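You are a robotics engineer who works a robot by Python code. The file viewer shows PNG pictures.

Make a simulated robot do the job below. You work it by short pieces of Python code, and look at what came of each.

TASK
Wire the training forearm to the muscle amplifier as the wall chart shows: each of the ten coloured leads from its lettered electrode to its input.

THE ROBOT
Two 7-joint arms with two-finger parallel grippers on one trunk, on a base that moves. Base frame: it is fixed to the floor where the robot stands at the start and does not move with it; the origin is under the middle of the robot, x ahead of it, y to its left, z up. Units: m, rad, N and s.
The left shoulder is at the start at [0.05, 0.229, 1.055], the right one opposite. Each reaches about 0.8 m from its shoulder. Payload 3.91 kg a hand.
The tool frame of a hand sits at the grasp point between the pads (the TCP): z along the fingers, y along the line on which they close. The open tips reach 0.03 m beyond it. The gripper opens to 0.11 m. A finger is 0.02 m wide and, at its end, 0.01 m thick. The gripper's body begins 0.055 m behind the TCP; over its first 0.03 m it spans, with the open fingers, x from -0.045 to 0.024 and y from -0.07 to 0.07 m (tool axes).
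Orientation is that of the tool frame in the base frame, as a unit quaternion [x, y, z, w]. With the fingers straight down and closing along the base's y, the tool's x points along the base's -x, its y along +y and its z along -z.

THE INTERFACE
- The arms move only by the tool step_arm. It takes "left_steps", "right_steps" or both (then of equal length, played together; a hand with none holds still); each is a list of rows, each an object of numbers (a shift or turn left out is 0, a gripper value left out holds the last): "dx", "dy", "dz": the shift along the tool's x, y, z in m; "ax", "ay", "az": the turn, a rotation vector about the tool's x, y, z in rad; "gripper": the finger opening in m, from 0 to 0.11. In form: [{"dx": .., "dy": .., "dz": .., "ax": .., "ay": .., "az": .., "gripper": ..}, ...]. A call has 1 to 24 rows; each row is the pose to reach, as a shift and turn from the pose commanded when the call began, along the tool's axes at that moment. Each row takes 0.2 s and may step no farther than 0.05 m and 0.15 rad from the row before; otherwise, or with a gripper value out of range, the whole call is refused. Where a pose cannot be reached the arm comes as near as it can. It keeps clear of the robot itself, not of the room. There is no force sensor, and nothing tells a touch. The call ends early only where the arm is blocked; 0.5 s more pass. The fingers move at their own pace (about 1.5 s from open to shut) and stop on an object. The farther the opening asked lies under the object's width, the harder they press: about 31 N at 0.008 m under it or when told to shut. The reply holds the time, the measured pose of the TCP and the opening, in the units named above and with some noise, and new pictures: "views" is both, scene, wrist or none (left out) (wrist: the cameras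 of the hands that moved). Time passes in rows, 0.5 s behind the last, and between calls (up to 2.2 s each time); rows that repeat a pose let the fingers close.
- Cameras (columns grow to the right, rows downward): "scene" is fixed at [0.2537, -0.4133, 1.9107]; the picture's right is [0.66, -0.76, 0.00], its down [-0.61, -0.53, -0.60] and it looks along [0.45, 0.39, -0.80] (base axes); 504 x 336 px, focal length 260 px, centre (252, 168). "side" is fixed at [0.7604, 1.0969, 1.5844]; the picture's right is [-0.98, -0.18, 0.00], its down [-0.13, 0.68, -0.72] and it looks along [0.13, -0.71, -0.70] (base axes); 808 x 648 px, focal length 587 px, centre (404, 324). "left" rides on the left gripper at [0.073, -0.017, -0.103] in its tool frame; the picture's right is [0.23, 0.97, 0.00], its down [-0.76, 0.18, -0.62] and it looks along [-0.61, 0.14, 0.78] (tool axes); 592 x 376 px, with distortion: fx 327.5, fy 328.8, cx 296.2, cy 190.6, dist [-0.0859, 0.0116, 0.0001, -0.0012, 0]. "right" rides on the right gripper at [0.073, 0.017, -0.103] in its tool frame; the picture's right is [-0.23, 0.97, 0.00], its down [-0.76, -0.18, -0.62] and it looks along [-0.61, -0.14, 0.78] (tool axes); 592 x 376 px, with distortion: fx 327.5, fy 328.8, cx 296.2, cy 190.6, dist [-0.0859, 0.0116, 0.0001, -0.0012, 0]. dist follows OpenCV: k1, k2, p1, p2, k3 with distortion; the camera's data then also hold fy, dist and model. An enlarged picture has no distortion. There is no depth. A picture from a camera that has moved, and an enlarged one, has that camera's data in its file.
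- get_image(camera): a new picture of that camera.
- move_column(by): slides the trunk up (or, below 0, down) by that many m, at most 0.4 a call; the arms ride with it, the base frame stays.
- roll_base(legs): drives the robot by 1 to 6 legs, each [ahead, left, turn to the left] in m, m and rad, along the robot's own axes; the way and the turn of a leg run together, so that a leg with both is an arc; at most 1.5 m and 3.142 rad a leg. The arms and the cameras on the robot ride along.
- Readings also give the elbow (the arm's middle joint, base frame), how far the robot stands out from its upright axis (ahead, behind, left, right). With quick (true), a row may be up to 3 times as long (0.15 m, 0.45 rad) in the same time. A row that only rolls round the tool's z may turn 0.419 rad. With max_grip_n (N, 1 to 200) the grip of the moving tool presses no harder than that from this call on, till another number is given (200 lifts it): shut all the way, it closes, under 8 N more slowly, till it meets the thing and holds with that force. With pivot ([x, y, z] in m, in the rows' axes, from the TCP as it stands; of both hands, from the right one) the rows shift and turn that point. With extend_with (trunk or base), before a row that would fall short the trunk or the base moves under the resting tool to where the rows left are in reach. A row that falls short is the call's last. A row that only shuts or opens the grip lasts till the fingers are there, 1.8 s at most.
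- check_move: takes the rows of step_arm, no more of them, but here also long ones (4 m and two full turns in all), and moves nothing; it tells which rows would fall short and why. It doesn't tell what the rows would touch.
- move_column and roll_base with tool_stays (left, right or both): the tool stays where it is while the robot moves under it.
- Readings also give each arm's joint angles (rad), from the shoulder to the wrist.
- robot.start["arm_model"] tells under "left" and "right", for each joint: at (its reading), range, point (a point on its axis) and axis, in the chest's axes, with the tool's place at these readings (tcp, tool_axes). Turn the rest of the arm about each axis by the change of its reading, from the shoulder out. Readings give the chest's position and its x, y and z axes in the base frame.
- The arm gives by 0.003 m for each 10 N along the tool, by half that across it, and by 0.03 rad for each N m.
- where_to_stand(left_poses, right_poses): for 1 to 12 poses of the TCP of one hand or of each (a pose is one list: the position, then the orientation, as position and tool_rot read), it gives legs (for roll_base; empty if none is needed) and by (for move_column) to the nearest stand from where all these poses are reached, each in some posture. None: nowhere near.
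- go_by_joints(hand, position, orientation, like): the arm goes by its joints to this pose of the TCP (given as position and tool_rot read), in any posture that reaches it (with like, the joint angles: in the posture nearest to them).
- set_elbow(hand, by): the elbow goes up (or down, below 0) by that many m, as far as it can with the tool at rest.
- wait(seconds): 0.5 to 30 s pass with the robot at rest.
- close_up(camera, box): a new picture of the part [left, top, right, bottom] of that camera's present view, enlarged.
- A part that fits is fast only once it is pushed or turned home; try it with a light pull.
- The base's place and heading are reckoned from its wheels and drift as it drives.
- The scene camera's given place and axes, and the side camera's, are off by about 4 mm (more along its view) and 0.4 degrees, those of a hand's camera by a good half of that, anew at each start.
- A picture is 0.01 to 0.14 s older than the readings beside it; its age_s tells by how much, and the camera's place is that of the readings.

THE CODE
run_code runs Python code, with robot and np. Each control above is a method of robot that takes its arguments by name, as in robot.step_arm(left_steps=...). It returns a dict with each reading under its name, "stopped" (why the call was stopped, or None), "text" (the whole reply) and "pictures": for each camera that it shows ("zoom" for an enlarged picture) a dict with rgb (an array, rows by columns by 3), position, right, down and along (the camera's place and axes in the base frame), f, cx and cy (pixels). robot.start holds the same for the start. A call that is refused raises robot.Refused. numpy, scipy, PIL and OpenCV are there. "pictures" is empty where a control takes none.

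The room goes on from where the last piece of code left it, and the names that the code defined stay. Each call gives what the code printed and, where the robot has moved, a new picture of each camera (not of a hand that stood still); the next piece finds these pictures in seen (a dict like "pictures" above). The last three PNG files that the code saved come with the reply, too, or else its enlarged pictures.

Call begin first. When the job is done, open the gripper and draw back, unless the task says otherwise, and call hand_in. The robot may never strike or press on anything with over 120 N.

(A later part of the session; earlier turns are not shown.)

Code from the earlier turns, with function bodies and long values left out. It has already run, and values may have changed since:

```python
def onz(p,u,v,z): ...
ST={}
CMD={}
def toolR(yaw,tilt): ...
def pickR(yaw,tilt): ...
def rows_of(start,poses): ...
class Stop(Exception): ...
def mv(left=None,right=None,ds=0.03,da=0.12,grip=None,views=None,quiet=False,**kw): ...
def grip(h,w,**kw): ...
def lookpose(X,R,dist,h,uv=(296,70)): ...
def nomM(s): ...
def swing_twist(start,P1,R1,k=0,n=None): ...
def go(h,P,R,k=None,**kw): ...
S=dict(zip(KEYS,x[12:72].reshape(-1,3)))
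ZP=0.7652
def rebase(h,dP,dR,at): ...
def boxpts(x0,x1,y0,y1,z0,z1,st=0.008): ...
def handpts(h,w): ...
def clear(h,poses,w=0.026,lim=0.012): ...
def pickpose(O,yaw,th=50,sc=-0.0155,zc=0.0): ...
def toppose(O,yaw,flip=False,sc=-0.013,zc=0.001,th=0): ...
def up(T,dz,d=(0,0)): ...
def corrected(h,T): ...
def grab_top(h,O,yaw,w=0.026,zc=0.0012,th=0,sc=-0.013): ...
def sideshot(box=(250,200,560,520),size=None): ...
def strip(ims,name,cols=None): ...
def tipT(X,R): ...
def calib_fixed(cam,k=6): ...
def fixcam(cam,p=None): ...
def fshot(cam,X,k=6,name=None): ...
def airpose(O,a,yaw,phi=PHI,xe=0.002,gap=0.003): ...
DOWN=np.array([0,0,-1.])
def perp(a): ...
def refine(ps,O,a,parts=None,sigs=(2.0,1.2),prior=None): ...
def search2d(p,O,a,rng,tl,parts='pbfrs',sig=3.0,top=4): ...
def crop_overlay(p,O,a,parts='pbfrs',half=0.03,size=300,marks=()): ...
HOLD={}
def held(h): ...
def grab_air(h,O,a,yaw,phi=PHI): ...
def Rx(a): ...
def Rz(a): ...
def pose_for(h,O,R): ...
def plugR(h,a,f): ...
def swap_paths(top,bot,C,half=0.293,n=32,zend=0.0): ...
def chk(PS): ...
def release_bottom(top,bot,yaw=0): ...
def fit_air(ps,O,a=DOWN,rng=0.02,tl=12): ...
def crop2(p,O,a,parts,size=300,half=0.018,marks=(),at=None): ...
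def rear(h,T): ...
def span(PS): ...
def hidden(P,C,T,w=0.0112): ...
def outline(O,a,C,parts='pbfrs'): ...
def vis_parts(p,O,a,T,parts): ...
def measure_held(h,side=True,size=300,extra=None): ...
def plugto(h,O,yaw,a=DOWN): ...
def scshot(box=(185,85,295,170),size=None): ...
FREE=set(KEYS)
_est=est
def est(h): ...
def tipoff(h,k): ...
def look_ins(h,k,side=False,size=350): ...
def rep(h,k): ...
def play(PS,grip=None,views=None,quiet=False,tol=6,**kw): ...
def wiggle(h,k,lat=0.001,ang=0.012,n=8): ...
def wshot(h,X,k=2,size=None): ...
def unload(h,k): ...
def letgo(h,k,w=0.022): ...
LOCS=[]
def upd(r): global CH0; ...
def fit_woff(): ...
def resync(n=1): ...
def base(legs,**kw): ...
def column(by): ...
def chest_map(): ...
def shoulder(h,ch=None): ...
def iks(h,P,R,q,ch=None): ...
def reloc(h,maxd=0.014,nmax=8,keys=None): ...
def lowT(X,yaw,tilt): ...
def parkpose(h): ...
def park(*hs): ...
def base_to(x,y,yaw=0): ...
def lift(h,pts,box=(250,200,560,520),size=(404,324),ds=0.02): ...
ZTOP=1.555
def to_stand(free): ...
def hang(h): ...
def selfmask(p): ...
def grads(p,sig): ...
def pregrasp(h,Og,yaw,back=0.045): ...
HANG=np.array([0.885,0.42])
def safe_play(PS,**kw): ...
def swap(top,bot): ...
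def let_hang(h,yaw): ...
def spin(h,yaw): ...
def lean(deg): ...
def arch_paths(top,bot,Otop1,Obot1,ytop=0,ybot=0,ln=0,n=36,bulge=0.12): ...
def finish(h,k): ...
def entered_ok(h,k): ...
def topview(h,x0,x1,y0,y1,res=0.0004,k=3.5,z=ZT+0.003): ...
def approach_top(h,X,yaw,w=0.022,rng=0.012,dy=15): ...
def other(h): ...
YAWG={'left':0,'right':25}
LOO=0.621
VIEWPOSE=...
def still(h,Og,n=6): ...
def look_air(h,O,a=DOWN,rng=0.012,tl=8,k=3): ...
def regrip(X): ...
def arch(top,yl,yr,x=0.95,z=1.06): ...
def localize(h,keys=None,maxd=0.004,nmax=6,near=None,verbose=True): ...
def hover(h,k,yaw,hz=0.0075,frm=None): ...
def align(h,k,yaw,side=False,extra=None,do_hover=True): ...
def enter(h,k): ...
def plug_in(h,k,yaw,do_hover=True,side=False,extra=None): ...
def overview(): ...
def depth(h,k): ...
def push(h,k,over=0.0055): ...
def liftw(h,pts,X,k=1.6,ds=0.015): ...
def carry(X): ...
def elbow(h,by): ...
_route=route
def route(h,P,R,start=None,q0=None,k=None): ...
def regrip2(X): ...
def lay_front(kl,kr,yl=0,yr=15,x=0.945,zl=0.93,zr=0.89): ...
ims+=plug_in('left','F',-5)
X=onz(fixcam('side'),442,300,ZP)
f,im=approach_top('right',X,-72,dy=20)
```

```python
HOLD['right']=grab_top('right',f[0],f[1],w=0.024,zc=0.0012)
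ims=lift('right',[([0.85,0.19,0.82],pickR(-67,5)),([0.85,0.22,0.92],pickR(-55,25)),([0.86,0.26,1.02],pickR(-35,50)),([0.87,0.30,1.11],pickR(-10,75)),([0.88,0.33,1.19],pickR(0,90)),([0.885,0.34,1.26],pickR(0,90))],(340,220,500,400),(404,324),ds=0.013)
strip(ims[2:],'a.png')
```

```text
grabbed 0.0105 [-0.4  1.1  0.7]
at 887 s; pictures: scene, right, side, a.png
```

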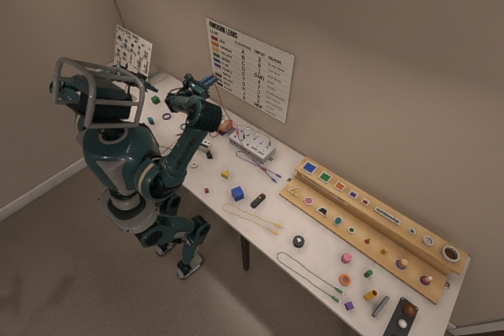

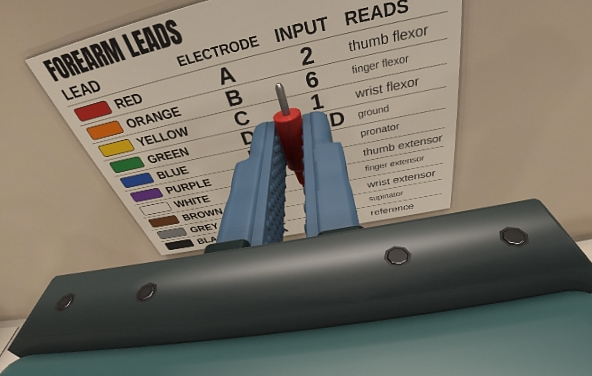

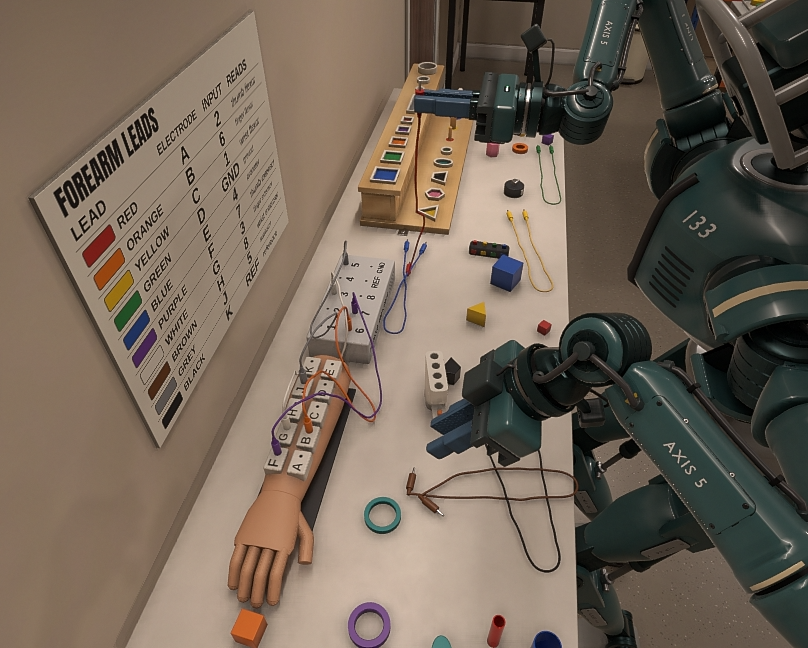

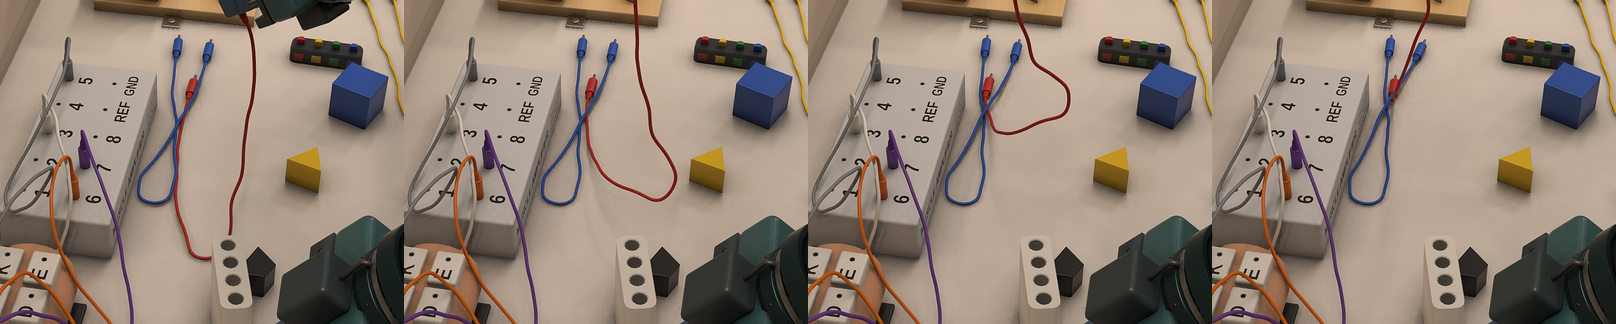

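```python
ims=lift('right',[([0.885,0.26,1.33],pickR(0,90)),([0.89,0.21,1.38],pickR(0,90)),([0.89,0.20,1.43],pickR(0,90)),([0.89,0.20,1.49],pickR(0,90))],(340,200,500,380),(404,324),ds=0.01)
strip(ims,'a.png')
```

```text
at 897 s; pictures: scene, right, side, a.png
```

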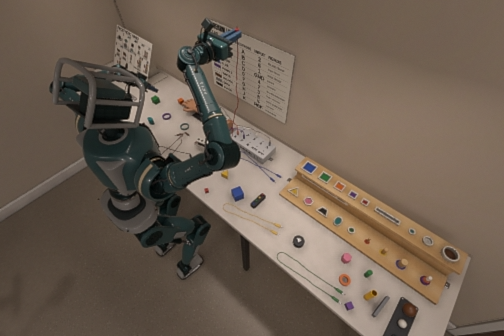

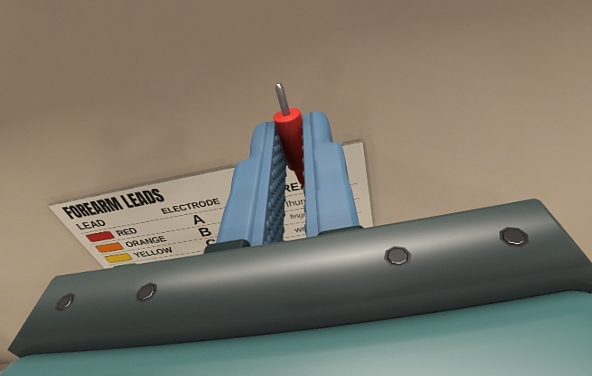

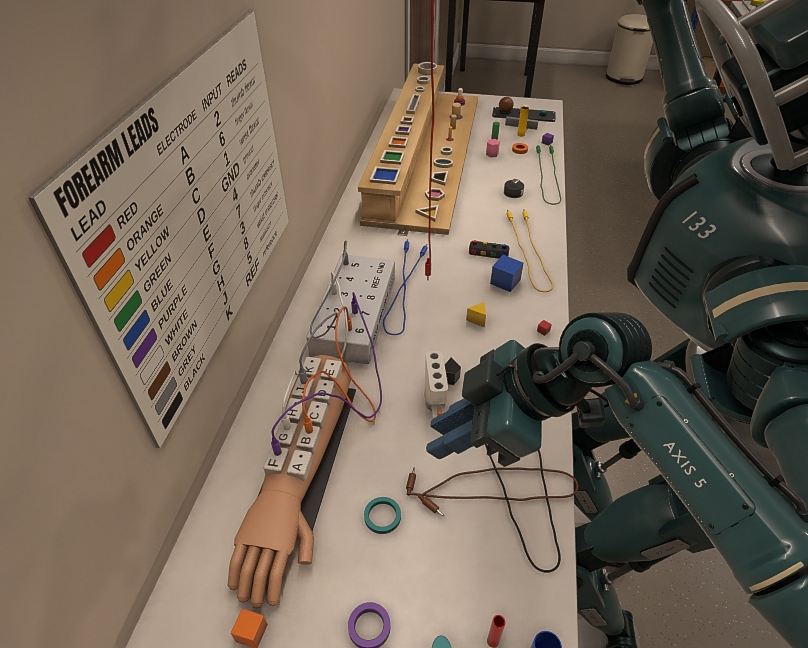

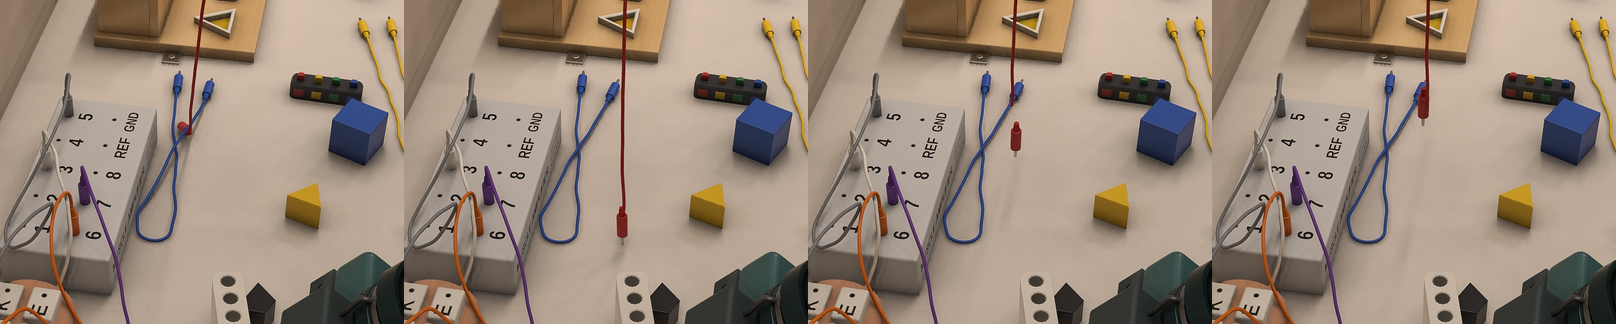

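```python
def let_hang(h):
    grip(h,0.05,quiet=True);HOLD.pop(h);P,R=CMD[h];mv(**{h:(P-R[:,2]*0.035,R)},ds=0.02,quiet=True)
    if ST[h+'_elbow'][2]<1.02:elbow(h,0.1)
def regrip(X):
    Y=other(X);Og=np.r_[HANG,ZTOP-LOO];Oa,aa,ims=still(Y,Og)
    grab_air(Y,Oa,aa,YAWG[Y]);ims=ims[:1]+measure_held(Y,side=(Y=='right'),size=240);strip(ims,'a.png')
    if not 0.0095<ST[Y+'_width']<0.0115:raise Stop('odd width')
    swap(X,Y);let_hang(X);i2=regrip2(X);ims+=i2[:1]+i2[2:];strip(ims,'a.png');return ims
carry('right');ims=regrip('right');ims+=arch('left',0.63,0.30)[1:];strip(ims,'a.png')
```

```text
Traceback (most recent call last):
  File "code94", line 9, in carry
    Og=np.r_[HANG,ZTOP-LOO];pregrasp(Y,Og,YAWG[Y],0.10);hang(X);upd(robot.wait(seconds=8));pregrasp(Y,Og,YAWG[Y]);upd(robot.wait(seconds=8))
                            ~~~~~~~~^^^^^^^^^^^^^^^^^^^
  File "code67", line 24, in pregrasp
    T=airpose(Og,DOWN,yaw);go(h,T[0]-hdir(yaw)*back+[0,0,0.012],T[1],grip={h:0.06},quiet=True)
                           ~~^^^^^^^^^^^^^^^^^^^^^^^^^^^^^^^^^^^^^^^^^^^^^^^^^^^^^^^^^^^^^^^^^
  File "code19", line 30, in go
    def go(h,P,R,k=None,**kw): return play({h:route(h,P,R,k=k)[0]},**kw)
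                                              ~~~~~^^^^^^^^^^^
  File "code95", line 10, in route
    raise Stop(str(e)+t)
Stop: no route [(np.float64(0.029), array([ 1.42,  0.3 , -1.52,  2.3 ,  0.8 , -1.92,  1.84]), 0), (np.float64(0.799), array([ 1.16, -0.4 ,  0.35,  1.79, -2.06, -2.01,  3.  ]), 1)]left hand would fall short: row 2, 3, 4, 5, 6, 7, 8, 9, 10, 11, 12 (row 2: joint 4 at its end (1 is at the shoulder); short by 0.021 m and 0.0 rad; another posture of the arm reaches the last pose; with extend_with the robot looks for a place from which the rows are in reach)
at 905 s; pictures: scene, right, side
```

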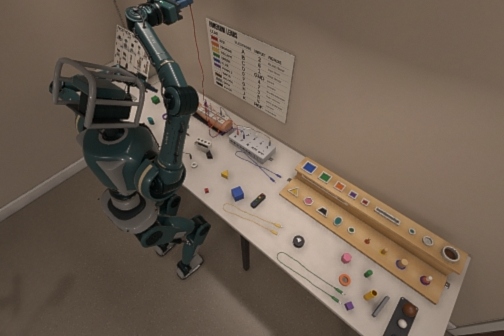

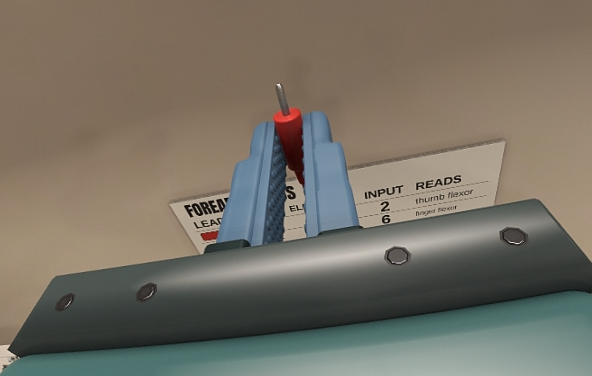

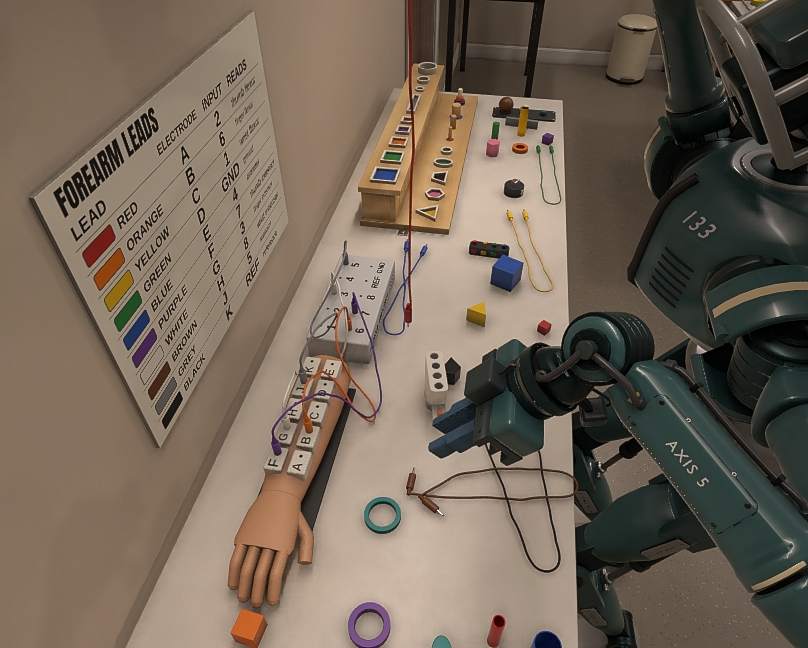

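```python
VIA={'left':(np.array([0.85,0.62,1.03]),toolR(0,35)),'right':(np.array([0.85,0.18,1.03]),toolR(15,35))}
def carry(X):
    Y=other(X);c,C=chest_map();O=CMD[X][0]+CMD[X][1]@HOLD[X][0]
    go(X,*pose_for(X,np.r_[O[:2],ZTOP],plugR(X,-DOWN,[1,0,0])),quiet=True);far=np.hypot(c[0]-0.40,c[1]-0.40)>0.025
    if far:park(Y)
    T=pose_for(X,np.array([c[0]+0.485,c[1]+0.02,ZTOP]),plugR(X,-DOWN,[1,0,0]));mv(**{X:T},ds=0.015,quiet=True)
    if far:
        base_to(0.40,0.40);go(Y,*VIEWPOSE[Y],grip={Y:0.11},quiet=True);ok=reloc(Y,0.016) and reloc(Y,0.004)
        if not ok:raise Stop('reloc failed')
        LOCS.pop(0);fit_woff()
    go(Y,*VIA[Y],grip={Y:0.06},quiet=True)
    Og=np.r_[HANG,ZTOP-LOO];pregrasp(Y,Og,YAWG[Y],0.09);hang(X);upd(robot.wait(seconds=8));pregrasp(Y,Og,YAWG[Y]);upd(robot.wait(seconds=8))
carry('right');ims=regrip('right');ims+=arch('left',0.63,0.30)[1:];strip(ims,'a.png')
```

```text
air [0.8833 0.423  0.9354] [ 0.007 -0.006 -1.   ] score 0.81 0.93
air [0.8833 0.4229 0.9354] [ 0.007 -0.007 -1.   ] score 0.81 0.93
clear {}
before closing [ 6.9 -0.4 35.7] [ 0.64  -0.002  0.768]
width 0.0105
left held [ 7.6  0.3 36. ] [0.633 0.001 0.774] tip moved [-0.2  0.3 -0.7] score 0.72 [33]
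right elbow [0.7498, 0.1483, 1.039] [ 1.28  0.11 -2.    2.02 -0.35 -2.01  1.86] [-1.5  0.6 -1.4]
air [0.8841 0.423  0.9357] [-0.021  0.014 -1.   ] score 0.78 0.92
air [0.8841 0.4231 0.9357] [-0.022  0.014 -1.   ] score 0.78 0.92
clear {}
before closing [ 8.2  0.  37.2] [ 0.639 -0.     0.769]
width 0.0107
right held [ 7.8  0.2 36.5] [ 0.638 -0.002  0.77 ] tip moved [-0.2  0.1  0.8] score 0.82 [35, 44]
left held [ 7.4  0.3 35.8] [0.635 0.009 0.773] tip moved [-0.   0.1  0.3] score 0.74 [32, 33]
at 967 s; pictures: scene, right, left, side, a.png
```

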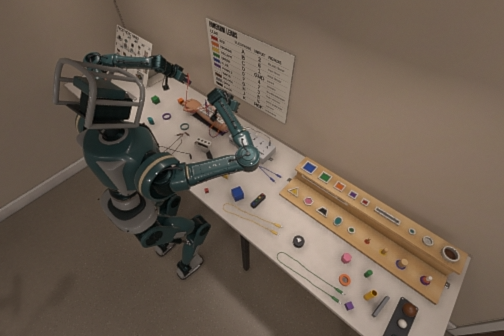

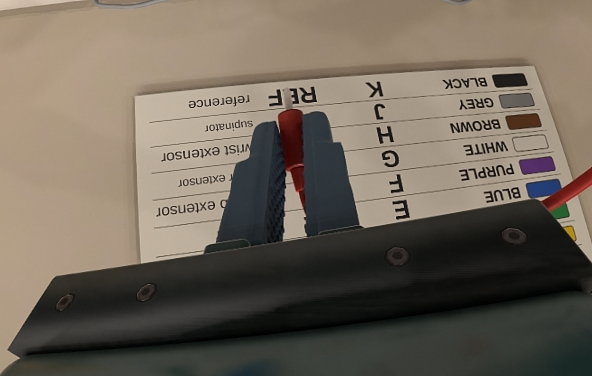

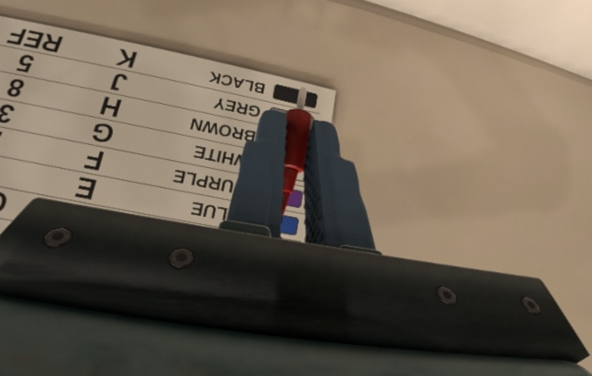

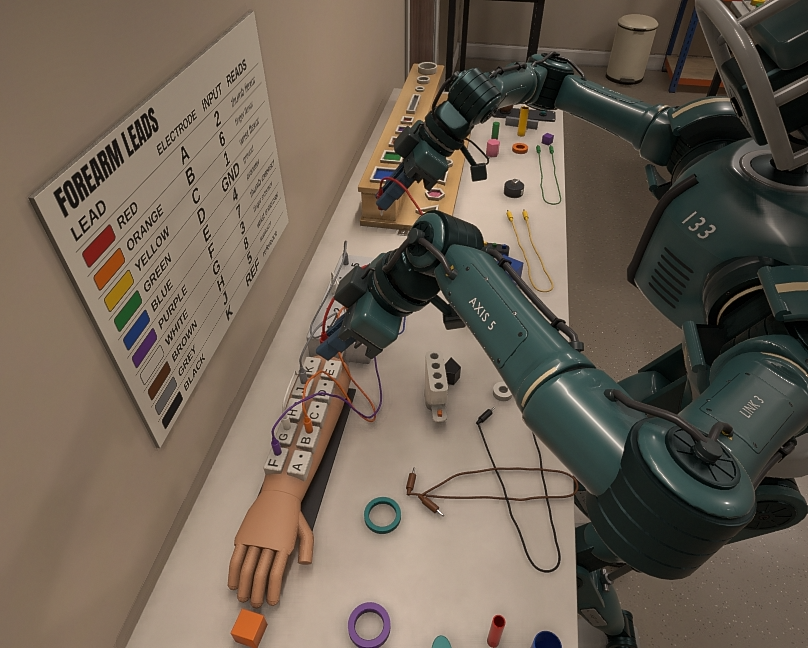

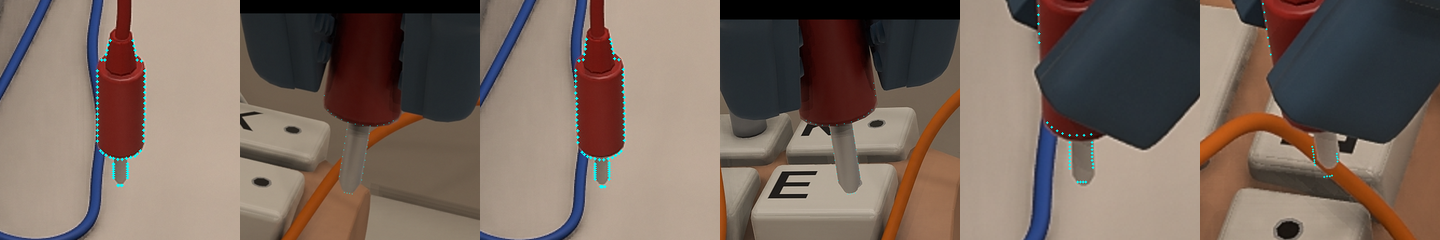

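```python
strip([scshot((160,55,260,135)),sideshot((300,160,500,370),(419,336))],'a.png')
```

```text
at 967 s; pictures: a.png
```

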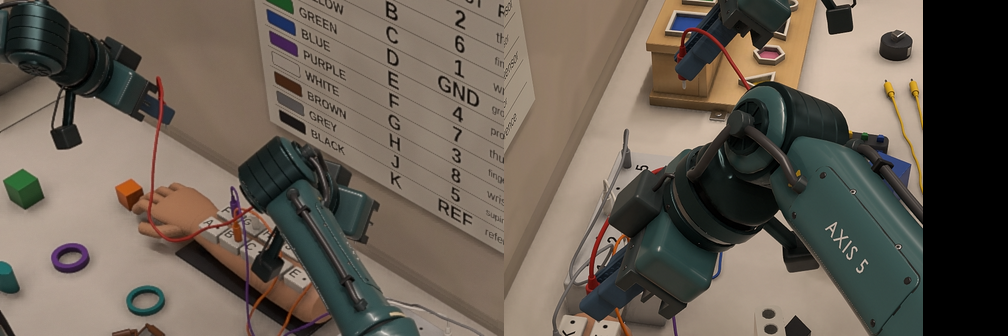

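```python
mv(left=plugto('left',[1.0,0.645,0.97],-5),right=plugto('right',[1.03,0.28,1.0],25),ds=0.02,quiet=True)
ims=plug_in('left','A',-5);strip(ims,'a.png')
go('left',[0.88,0.66,1.03],toolR(-10,30),quiet=True,grip={'left':0.11})
mv(right=plugto('right',[1.055,0.285,0.925],25),ds=0.02,quiet=True)
go('left',*lookpose(S['2']+[-0.01,0.02,0.03],toolR(-60,25),0.34,'left',(296,80)),quiet=True);print(CMD['left'][0])
strip([wshot('left',S['2']+[0,0.02,0.04],2.8),sideshot((300,250,400,370),(475,380))],'b.png')
```

```text
left loc ['A', 'C', 'H', 'D'] [ 0.4 -0.8  0.8  0.6 -0.2 -0.5] res 0.3
left held [ 7.4  0.2 35.9] [0.63  0.009 0.777] tip moved [ 0.1 -0.1 -0.1] score 0.81 [32]
off [[-0.2, -1.0, 8.0], [-0.3, 0.4, 4.6]] [-0.4  0.4  3. ]
entered [ 0.06 -0.01 -2.5 ]
push 0.0055 [  0.09   0.02 -14.36] -14.32 2
light pull [ -0.45   0.32 -14.13]
[0.9797 0.425  1.0259]
at 989 s; pictures: scene, right, left, side, a.png, b.png
```

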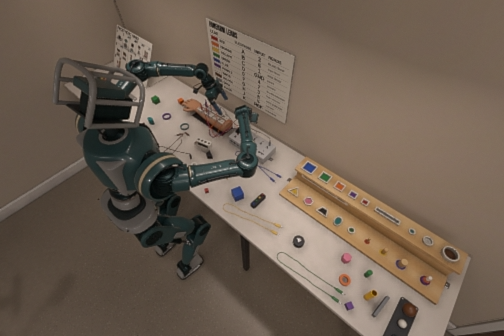

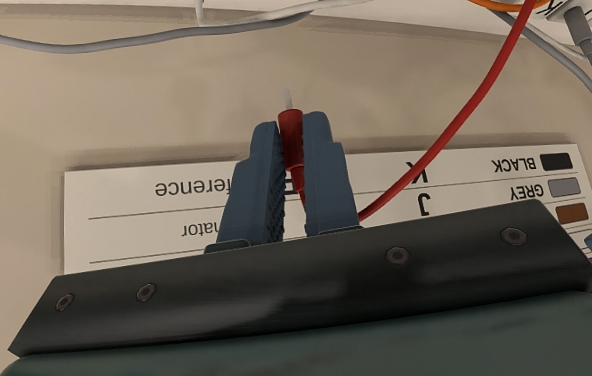

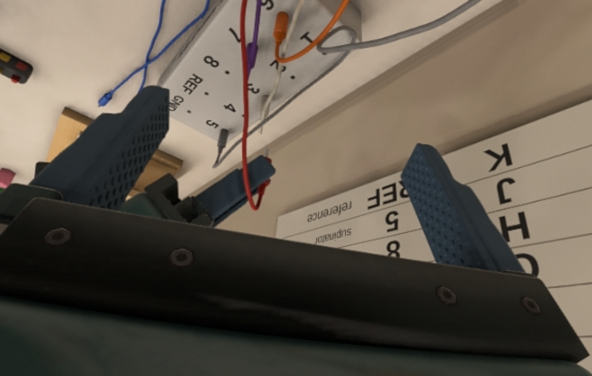

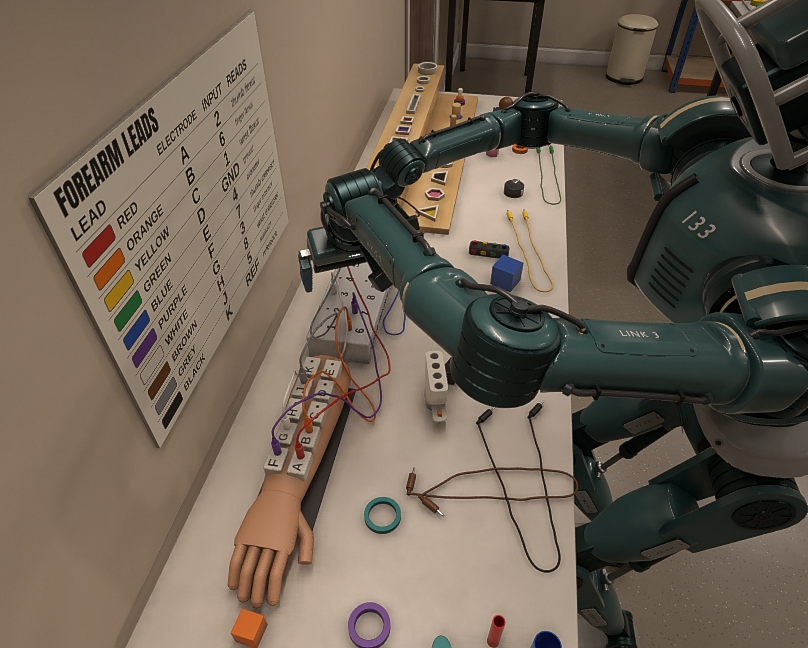

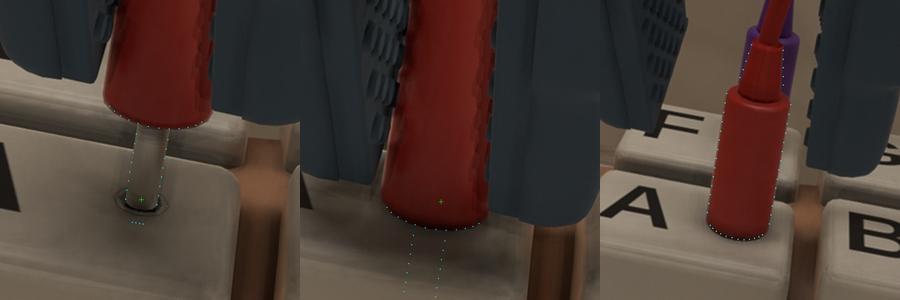

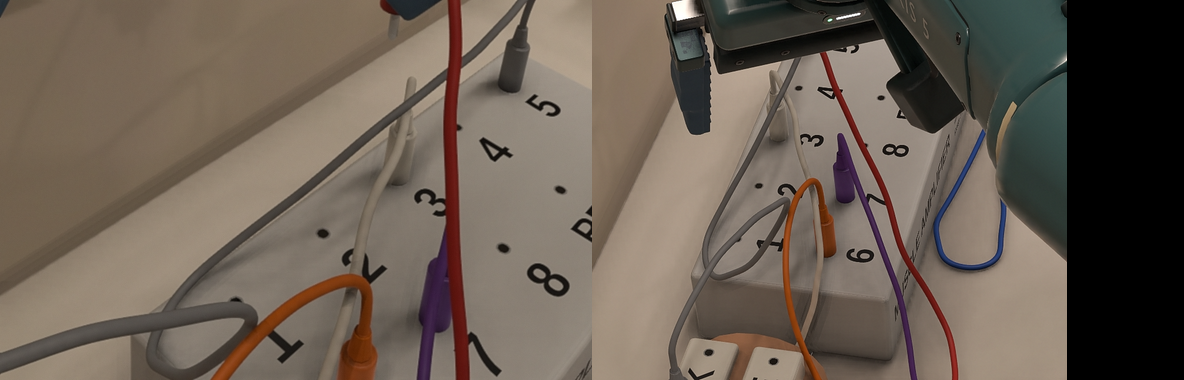

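```python
mv(right=[plugto('right',[1.054,0.295,0.90],25),plugto('right',[1.054,0.295,S['2'][2]+0.0225],25)],ds=0.01,quiet=True)
i1=wshot('left',S['2']+[0,0.0,0.02],3.5,(467,300))
hover('right','2',25,frm=1);i2=wshot('left',S['2']+[0,0.0,0.02],3.5,(467,300))
ims=align('right','2',25,do_hover=False);strip([i1,i2]+look_ins('right','2',size=300),'a.png')
```

```text
right loc ['2', '1', '4'] [-0.5  0.8 -1.  -0.8  0.2  0.7] res 0.3
right held [ 7.7  0.2 36.4] [ 0.639 -0.011  0.769] tip moved [ 0.1 -0.1  0.1] score 0.5 [36]
off [[0.1, 0.9, 6.4], [-0.2, -0.7, 4.8]] [0.4 0.6 3. ]
at 995 s; pictures: scene, right, side, a.png
```

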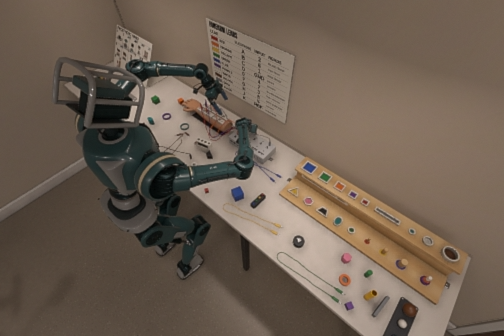

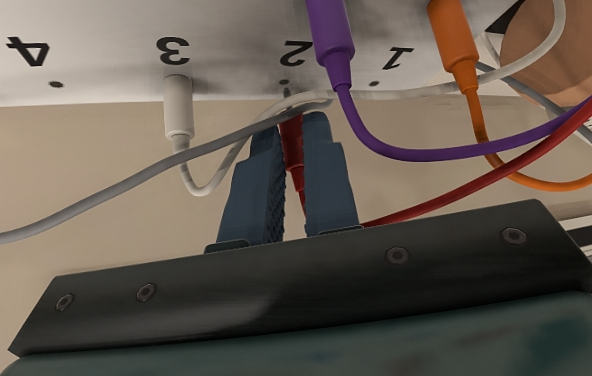

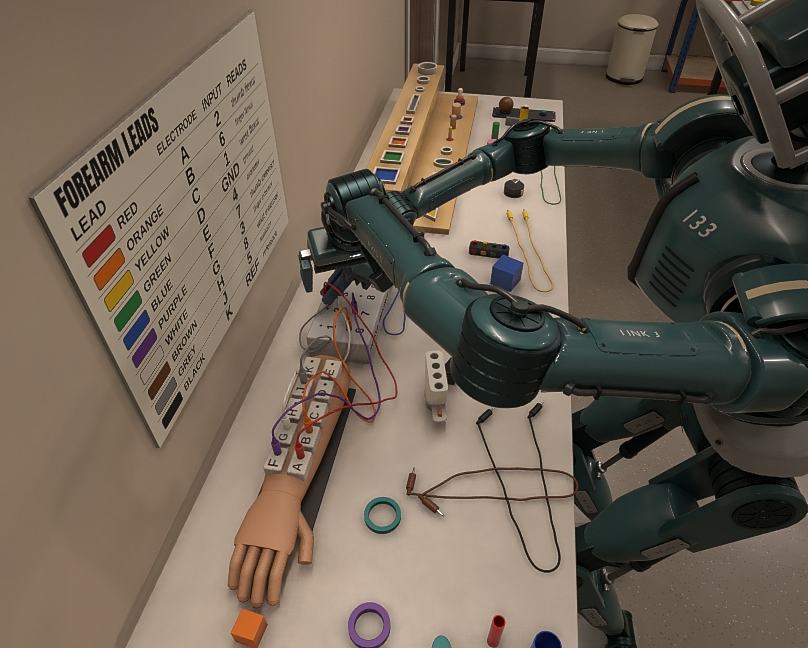

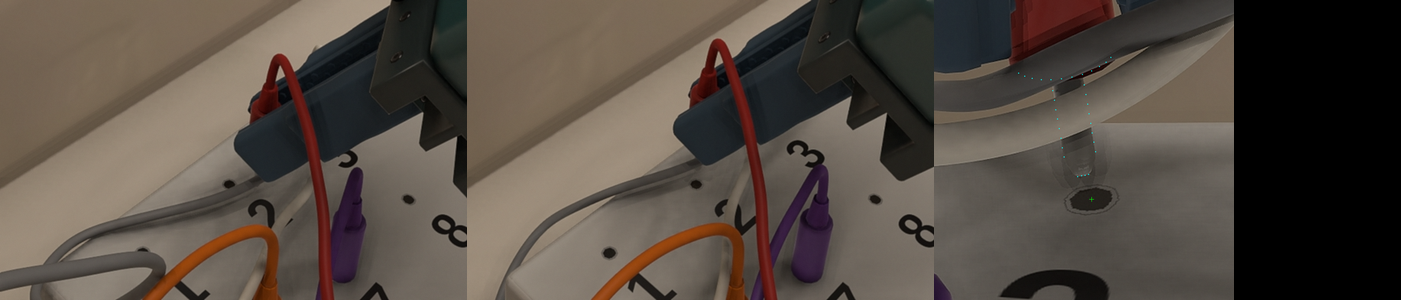

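```python
import inspect
print(FREE)
print(CMD)
print(held('right'))
a=wshot('right',S['2'],4,(500,400)) if False else None
```

```text
{'K', 'GND', 'REF', 'C', 'E', 'D', '1', '8', '4', 'H', '2'}
{'left': (array([0.9797, 0.425 , 1.0259]), array([[-0.4532,  0.866 ,  0.2113],
       [ 0.7849,  0.5   , -0.366 ],
       [-0.4226,  0.    , -0.9063]])), 'right': (array([1.0504, 0.29  , 0.8654]), array([[-0.6992, -0.4203,  0.5783],
       [-0.3224,  0.9074,  0.2697],
       [-0.638 ,  0.0021, -0.77  ]]))}
(array([1.0647, 0.298 , 0.8319]), array([ 0.0036, -0.0107, -0.9999]))
at 995 s; pictures: none, as the robot has not moved
```

```python
ims=[wshot('right',S['2']+[0,0,0.015],3,(700,445)),wshot('left',S['2']+[0,0,0.015],4,(700,445))]
strip(ims,'a.png');print(tipoff('right','2'))
```

```text
[0.3985 0.6411 3.0066]
at 995 s; pictures: a.png
```

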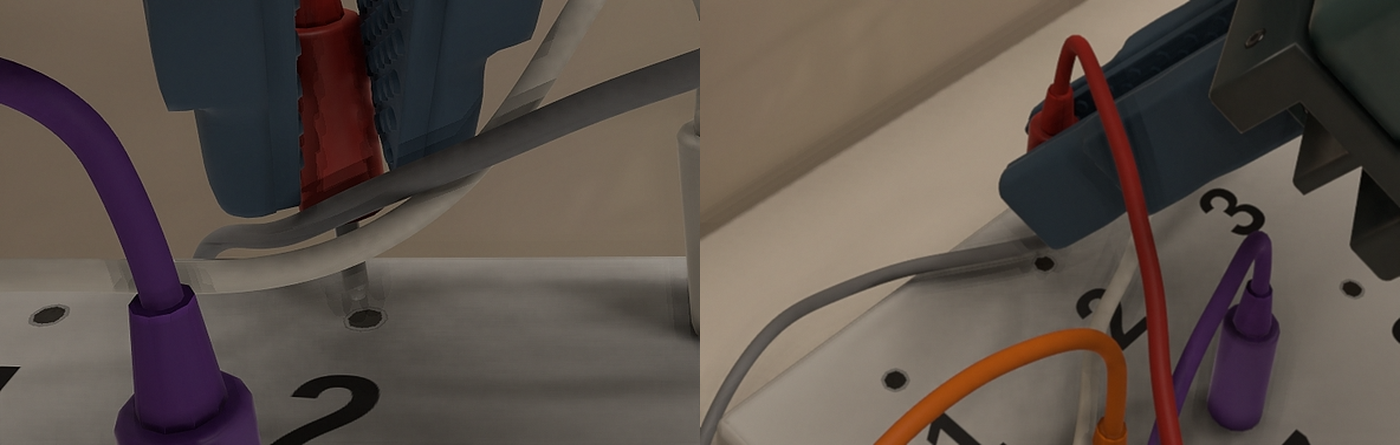

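```python
ims=enter('right','2');print(entered_ok('right','2'))
ims=[wshot('right',S['2']+[0,0,0.012],3,(700,445)),wshot('left',S['2']+[0,0,0.012],5,(700,445))]
strip(ims,'a.png');print(tipoff('right','2'))
```

```text
entered [-0.29 -0.21 -2.58]
True
[-0.2892 -0.2081 -2.5773]
at 996 s; pictures: scene, right, side, a.png
```

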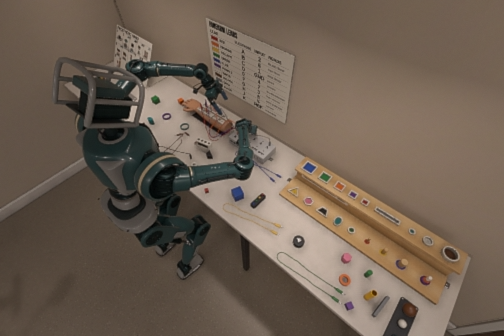

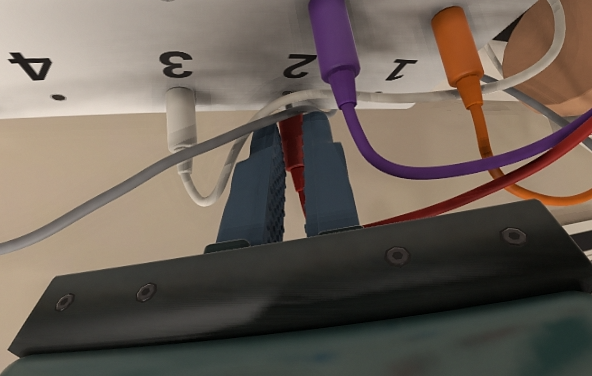

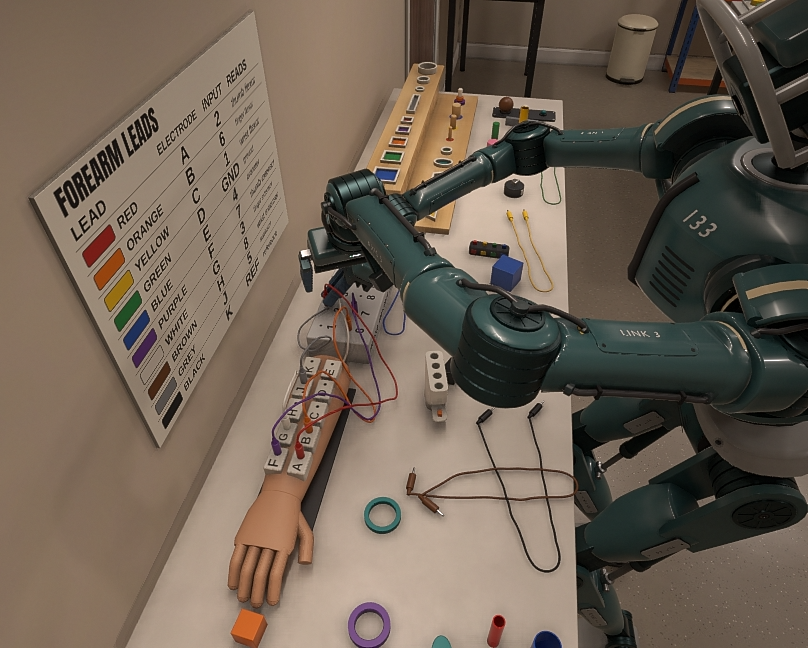

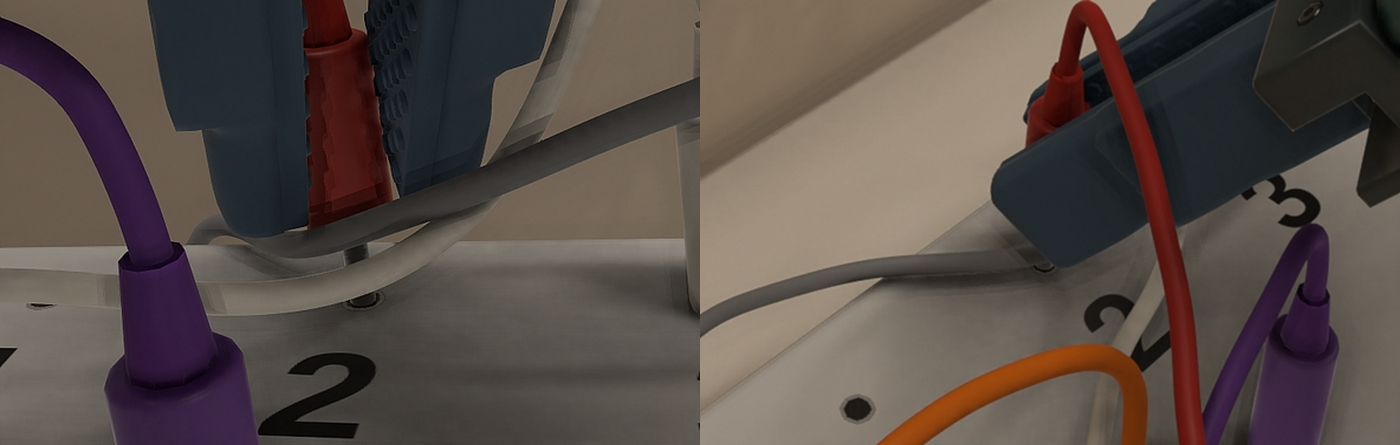

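```python
dz=push('right','2',0.0045)
ims=[wshot('right',S['2']+[0,0,0.012],3,(700,445)),wshot('left',S['2']+[0,0,0.012],5,(700,445))]
strip(ims,'a.png');print(tipoff('right','2'),dz)
```

```text
push 0.0045 [ -0.53  -0.11 -13.69] -13.96 2
[ -0.534   -0.107  -13.6932] -13.95777902920011
at 1001 s; pictures: scene, right, side, a.png
```

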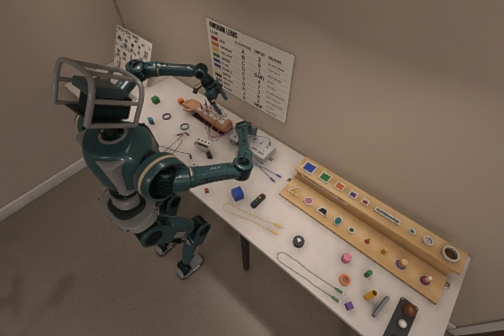

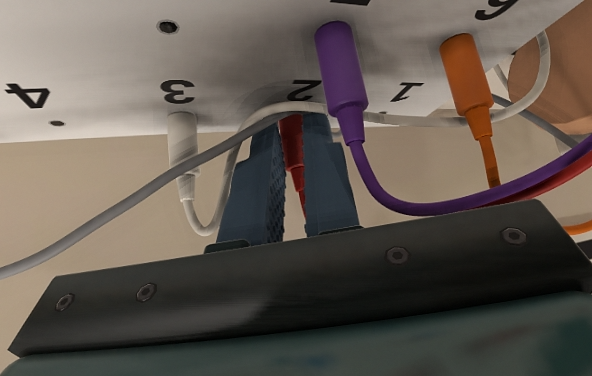

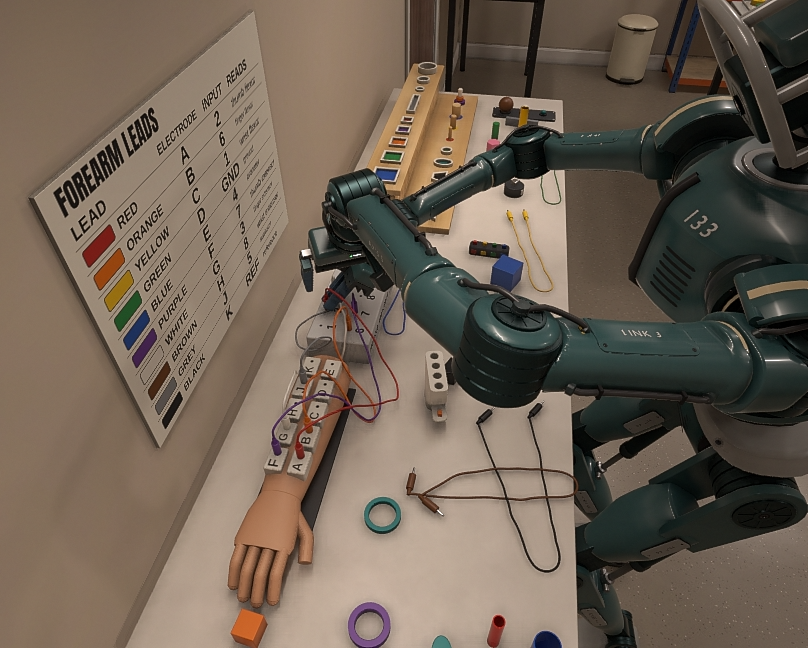

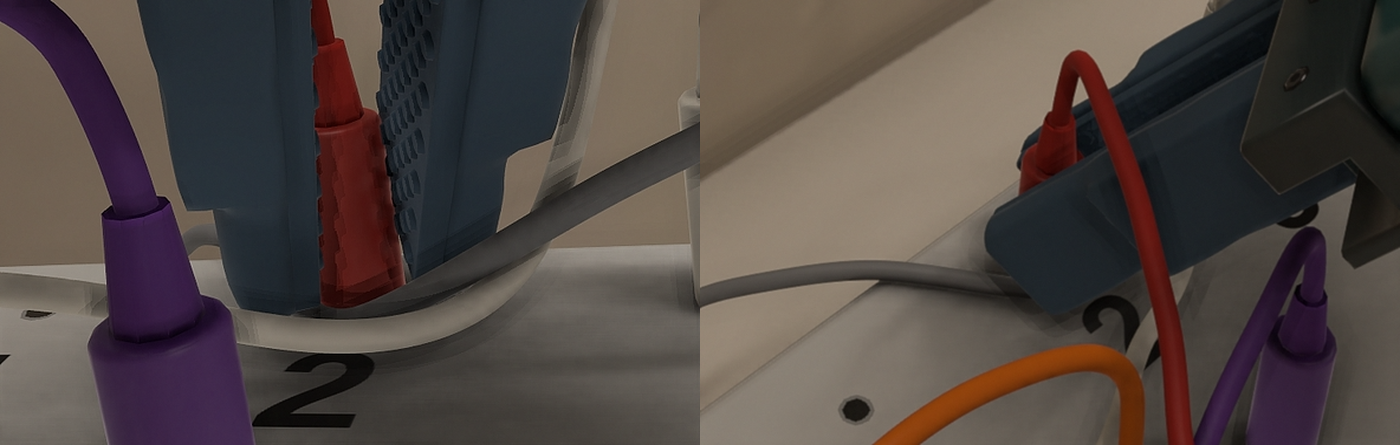

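```python
ims=unload('right','2')+letgo('right','2')
ims2=[wshot('right',S['2']+[0,0,0.012],5,(700,445)),wshot('left',S['2']+[0,0,0.012],6,(700,445))]
strip(ims2,'a.png');strip(ims,'c.png')
```

```text
light pull [ -0.59  -0.1  -13.56]
at 1006 s; pictures: scene, right, side, a.png, c.png
```

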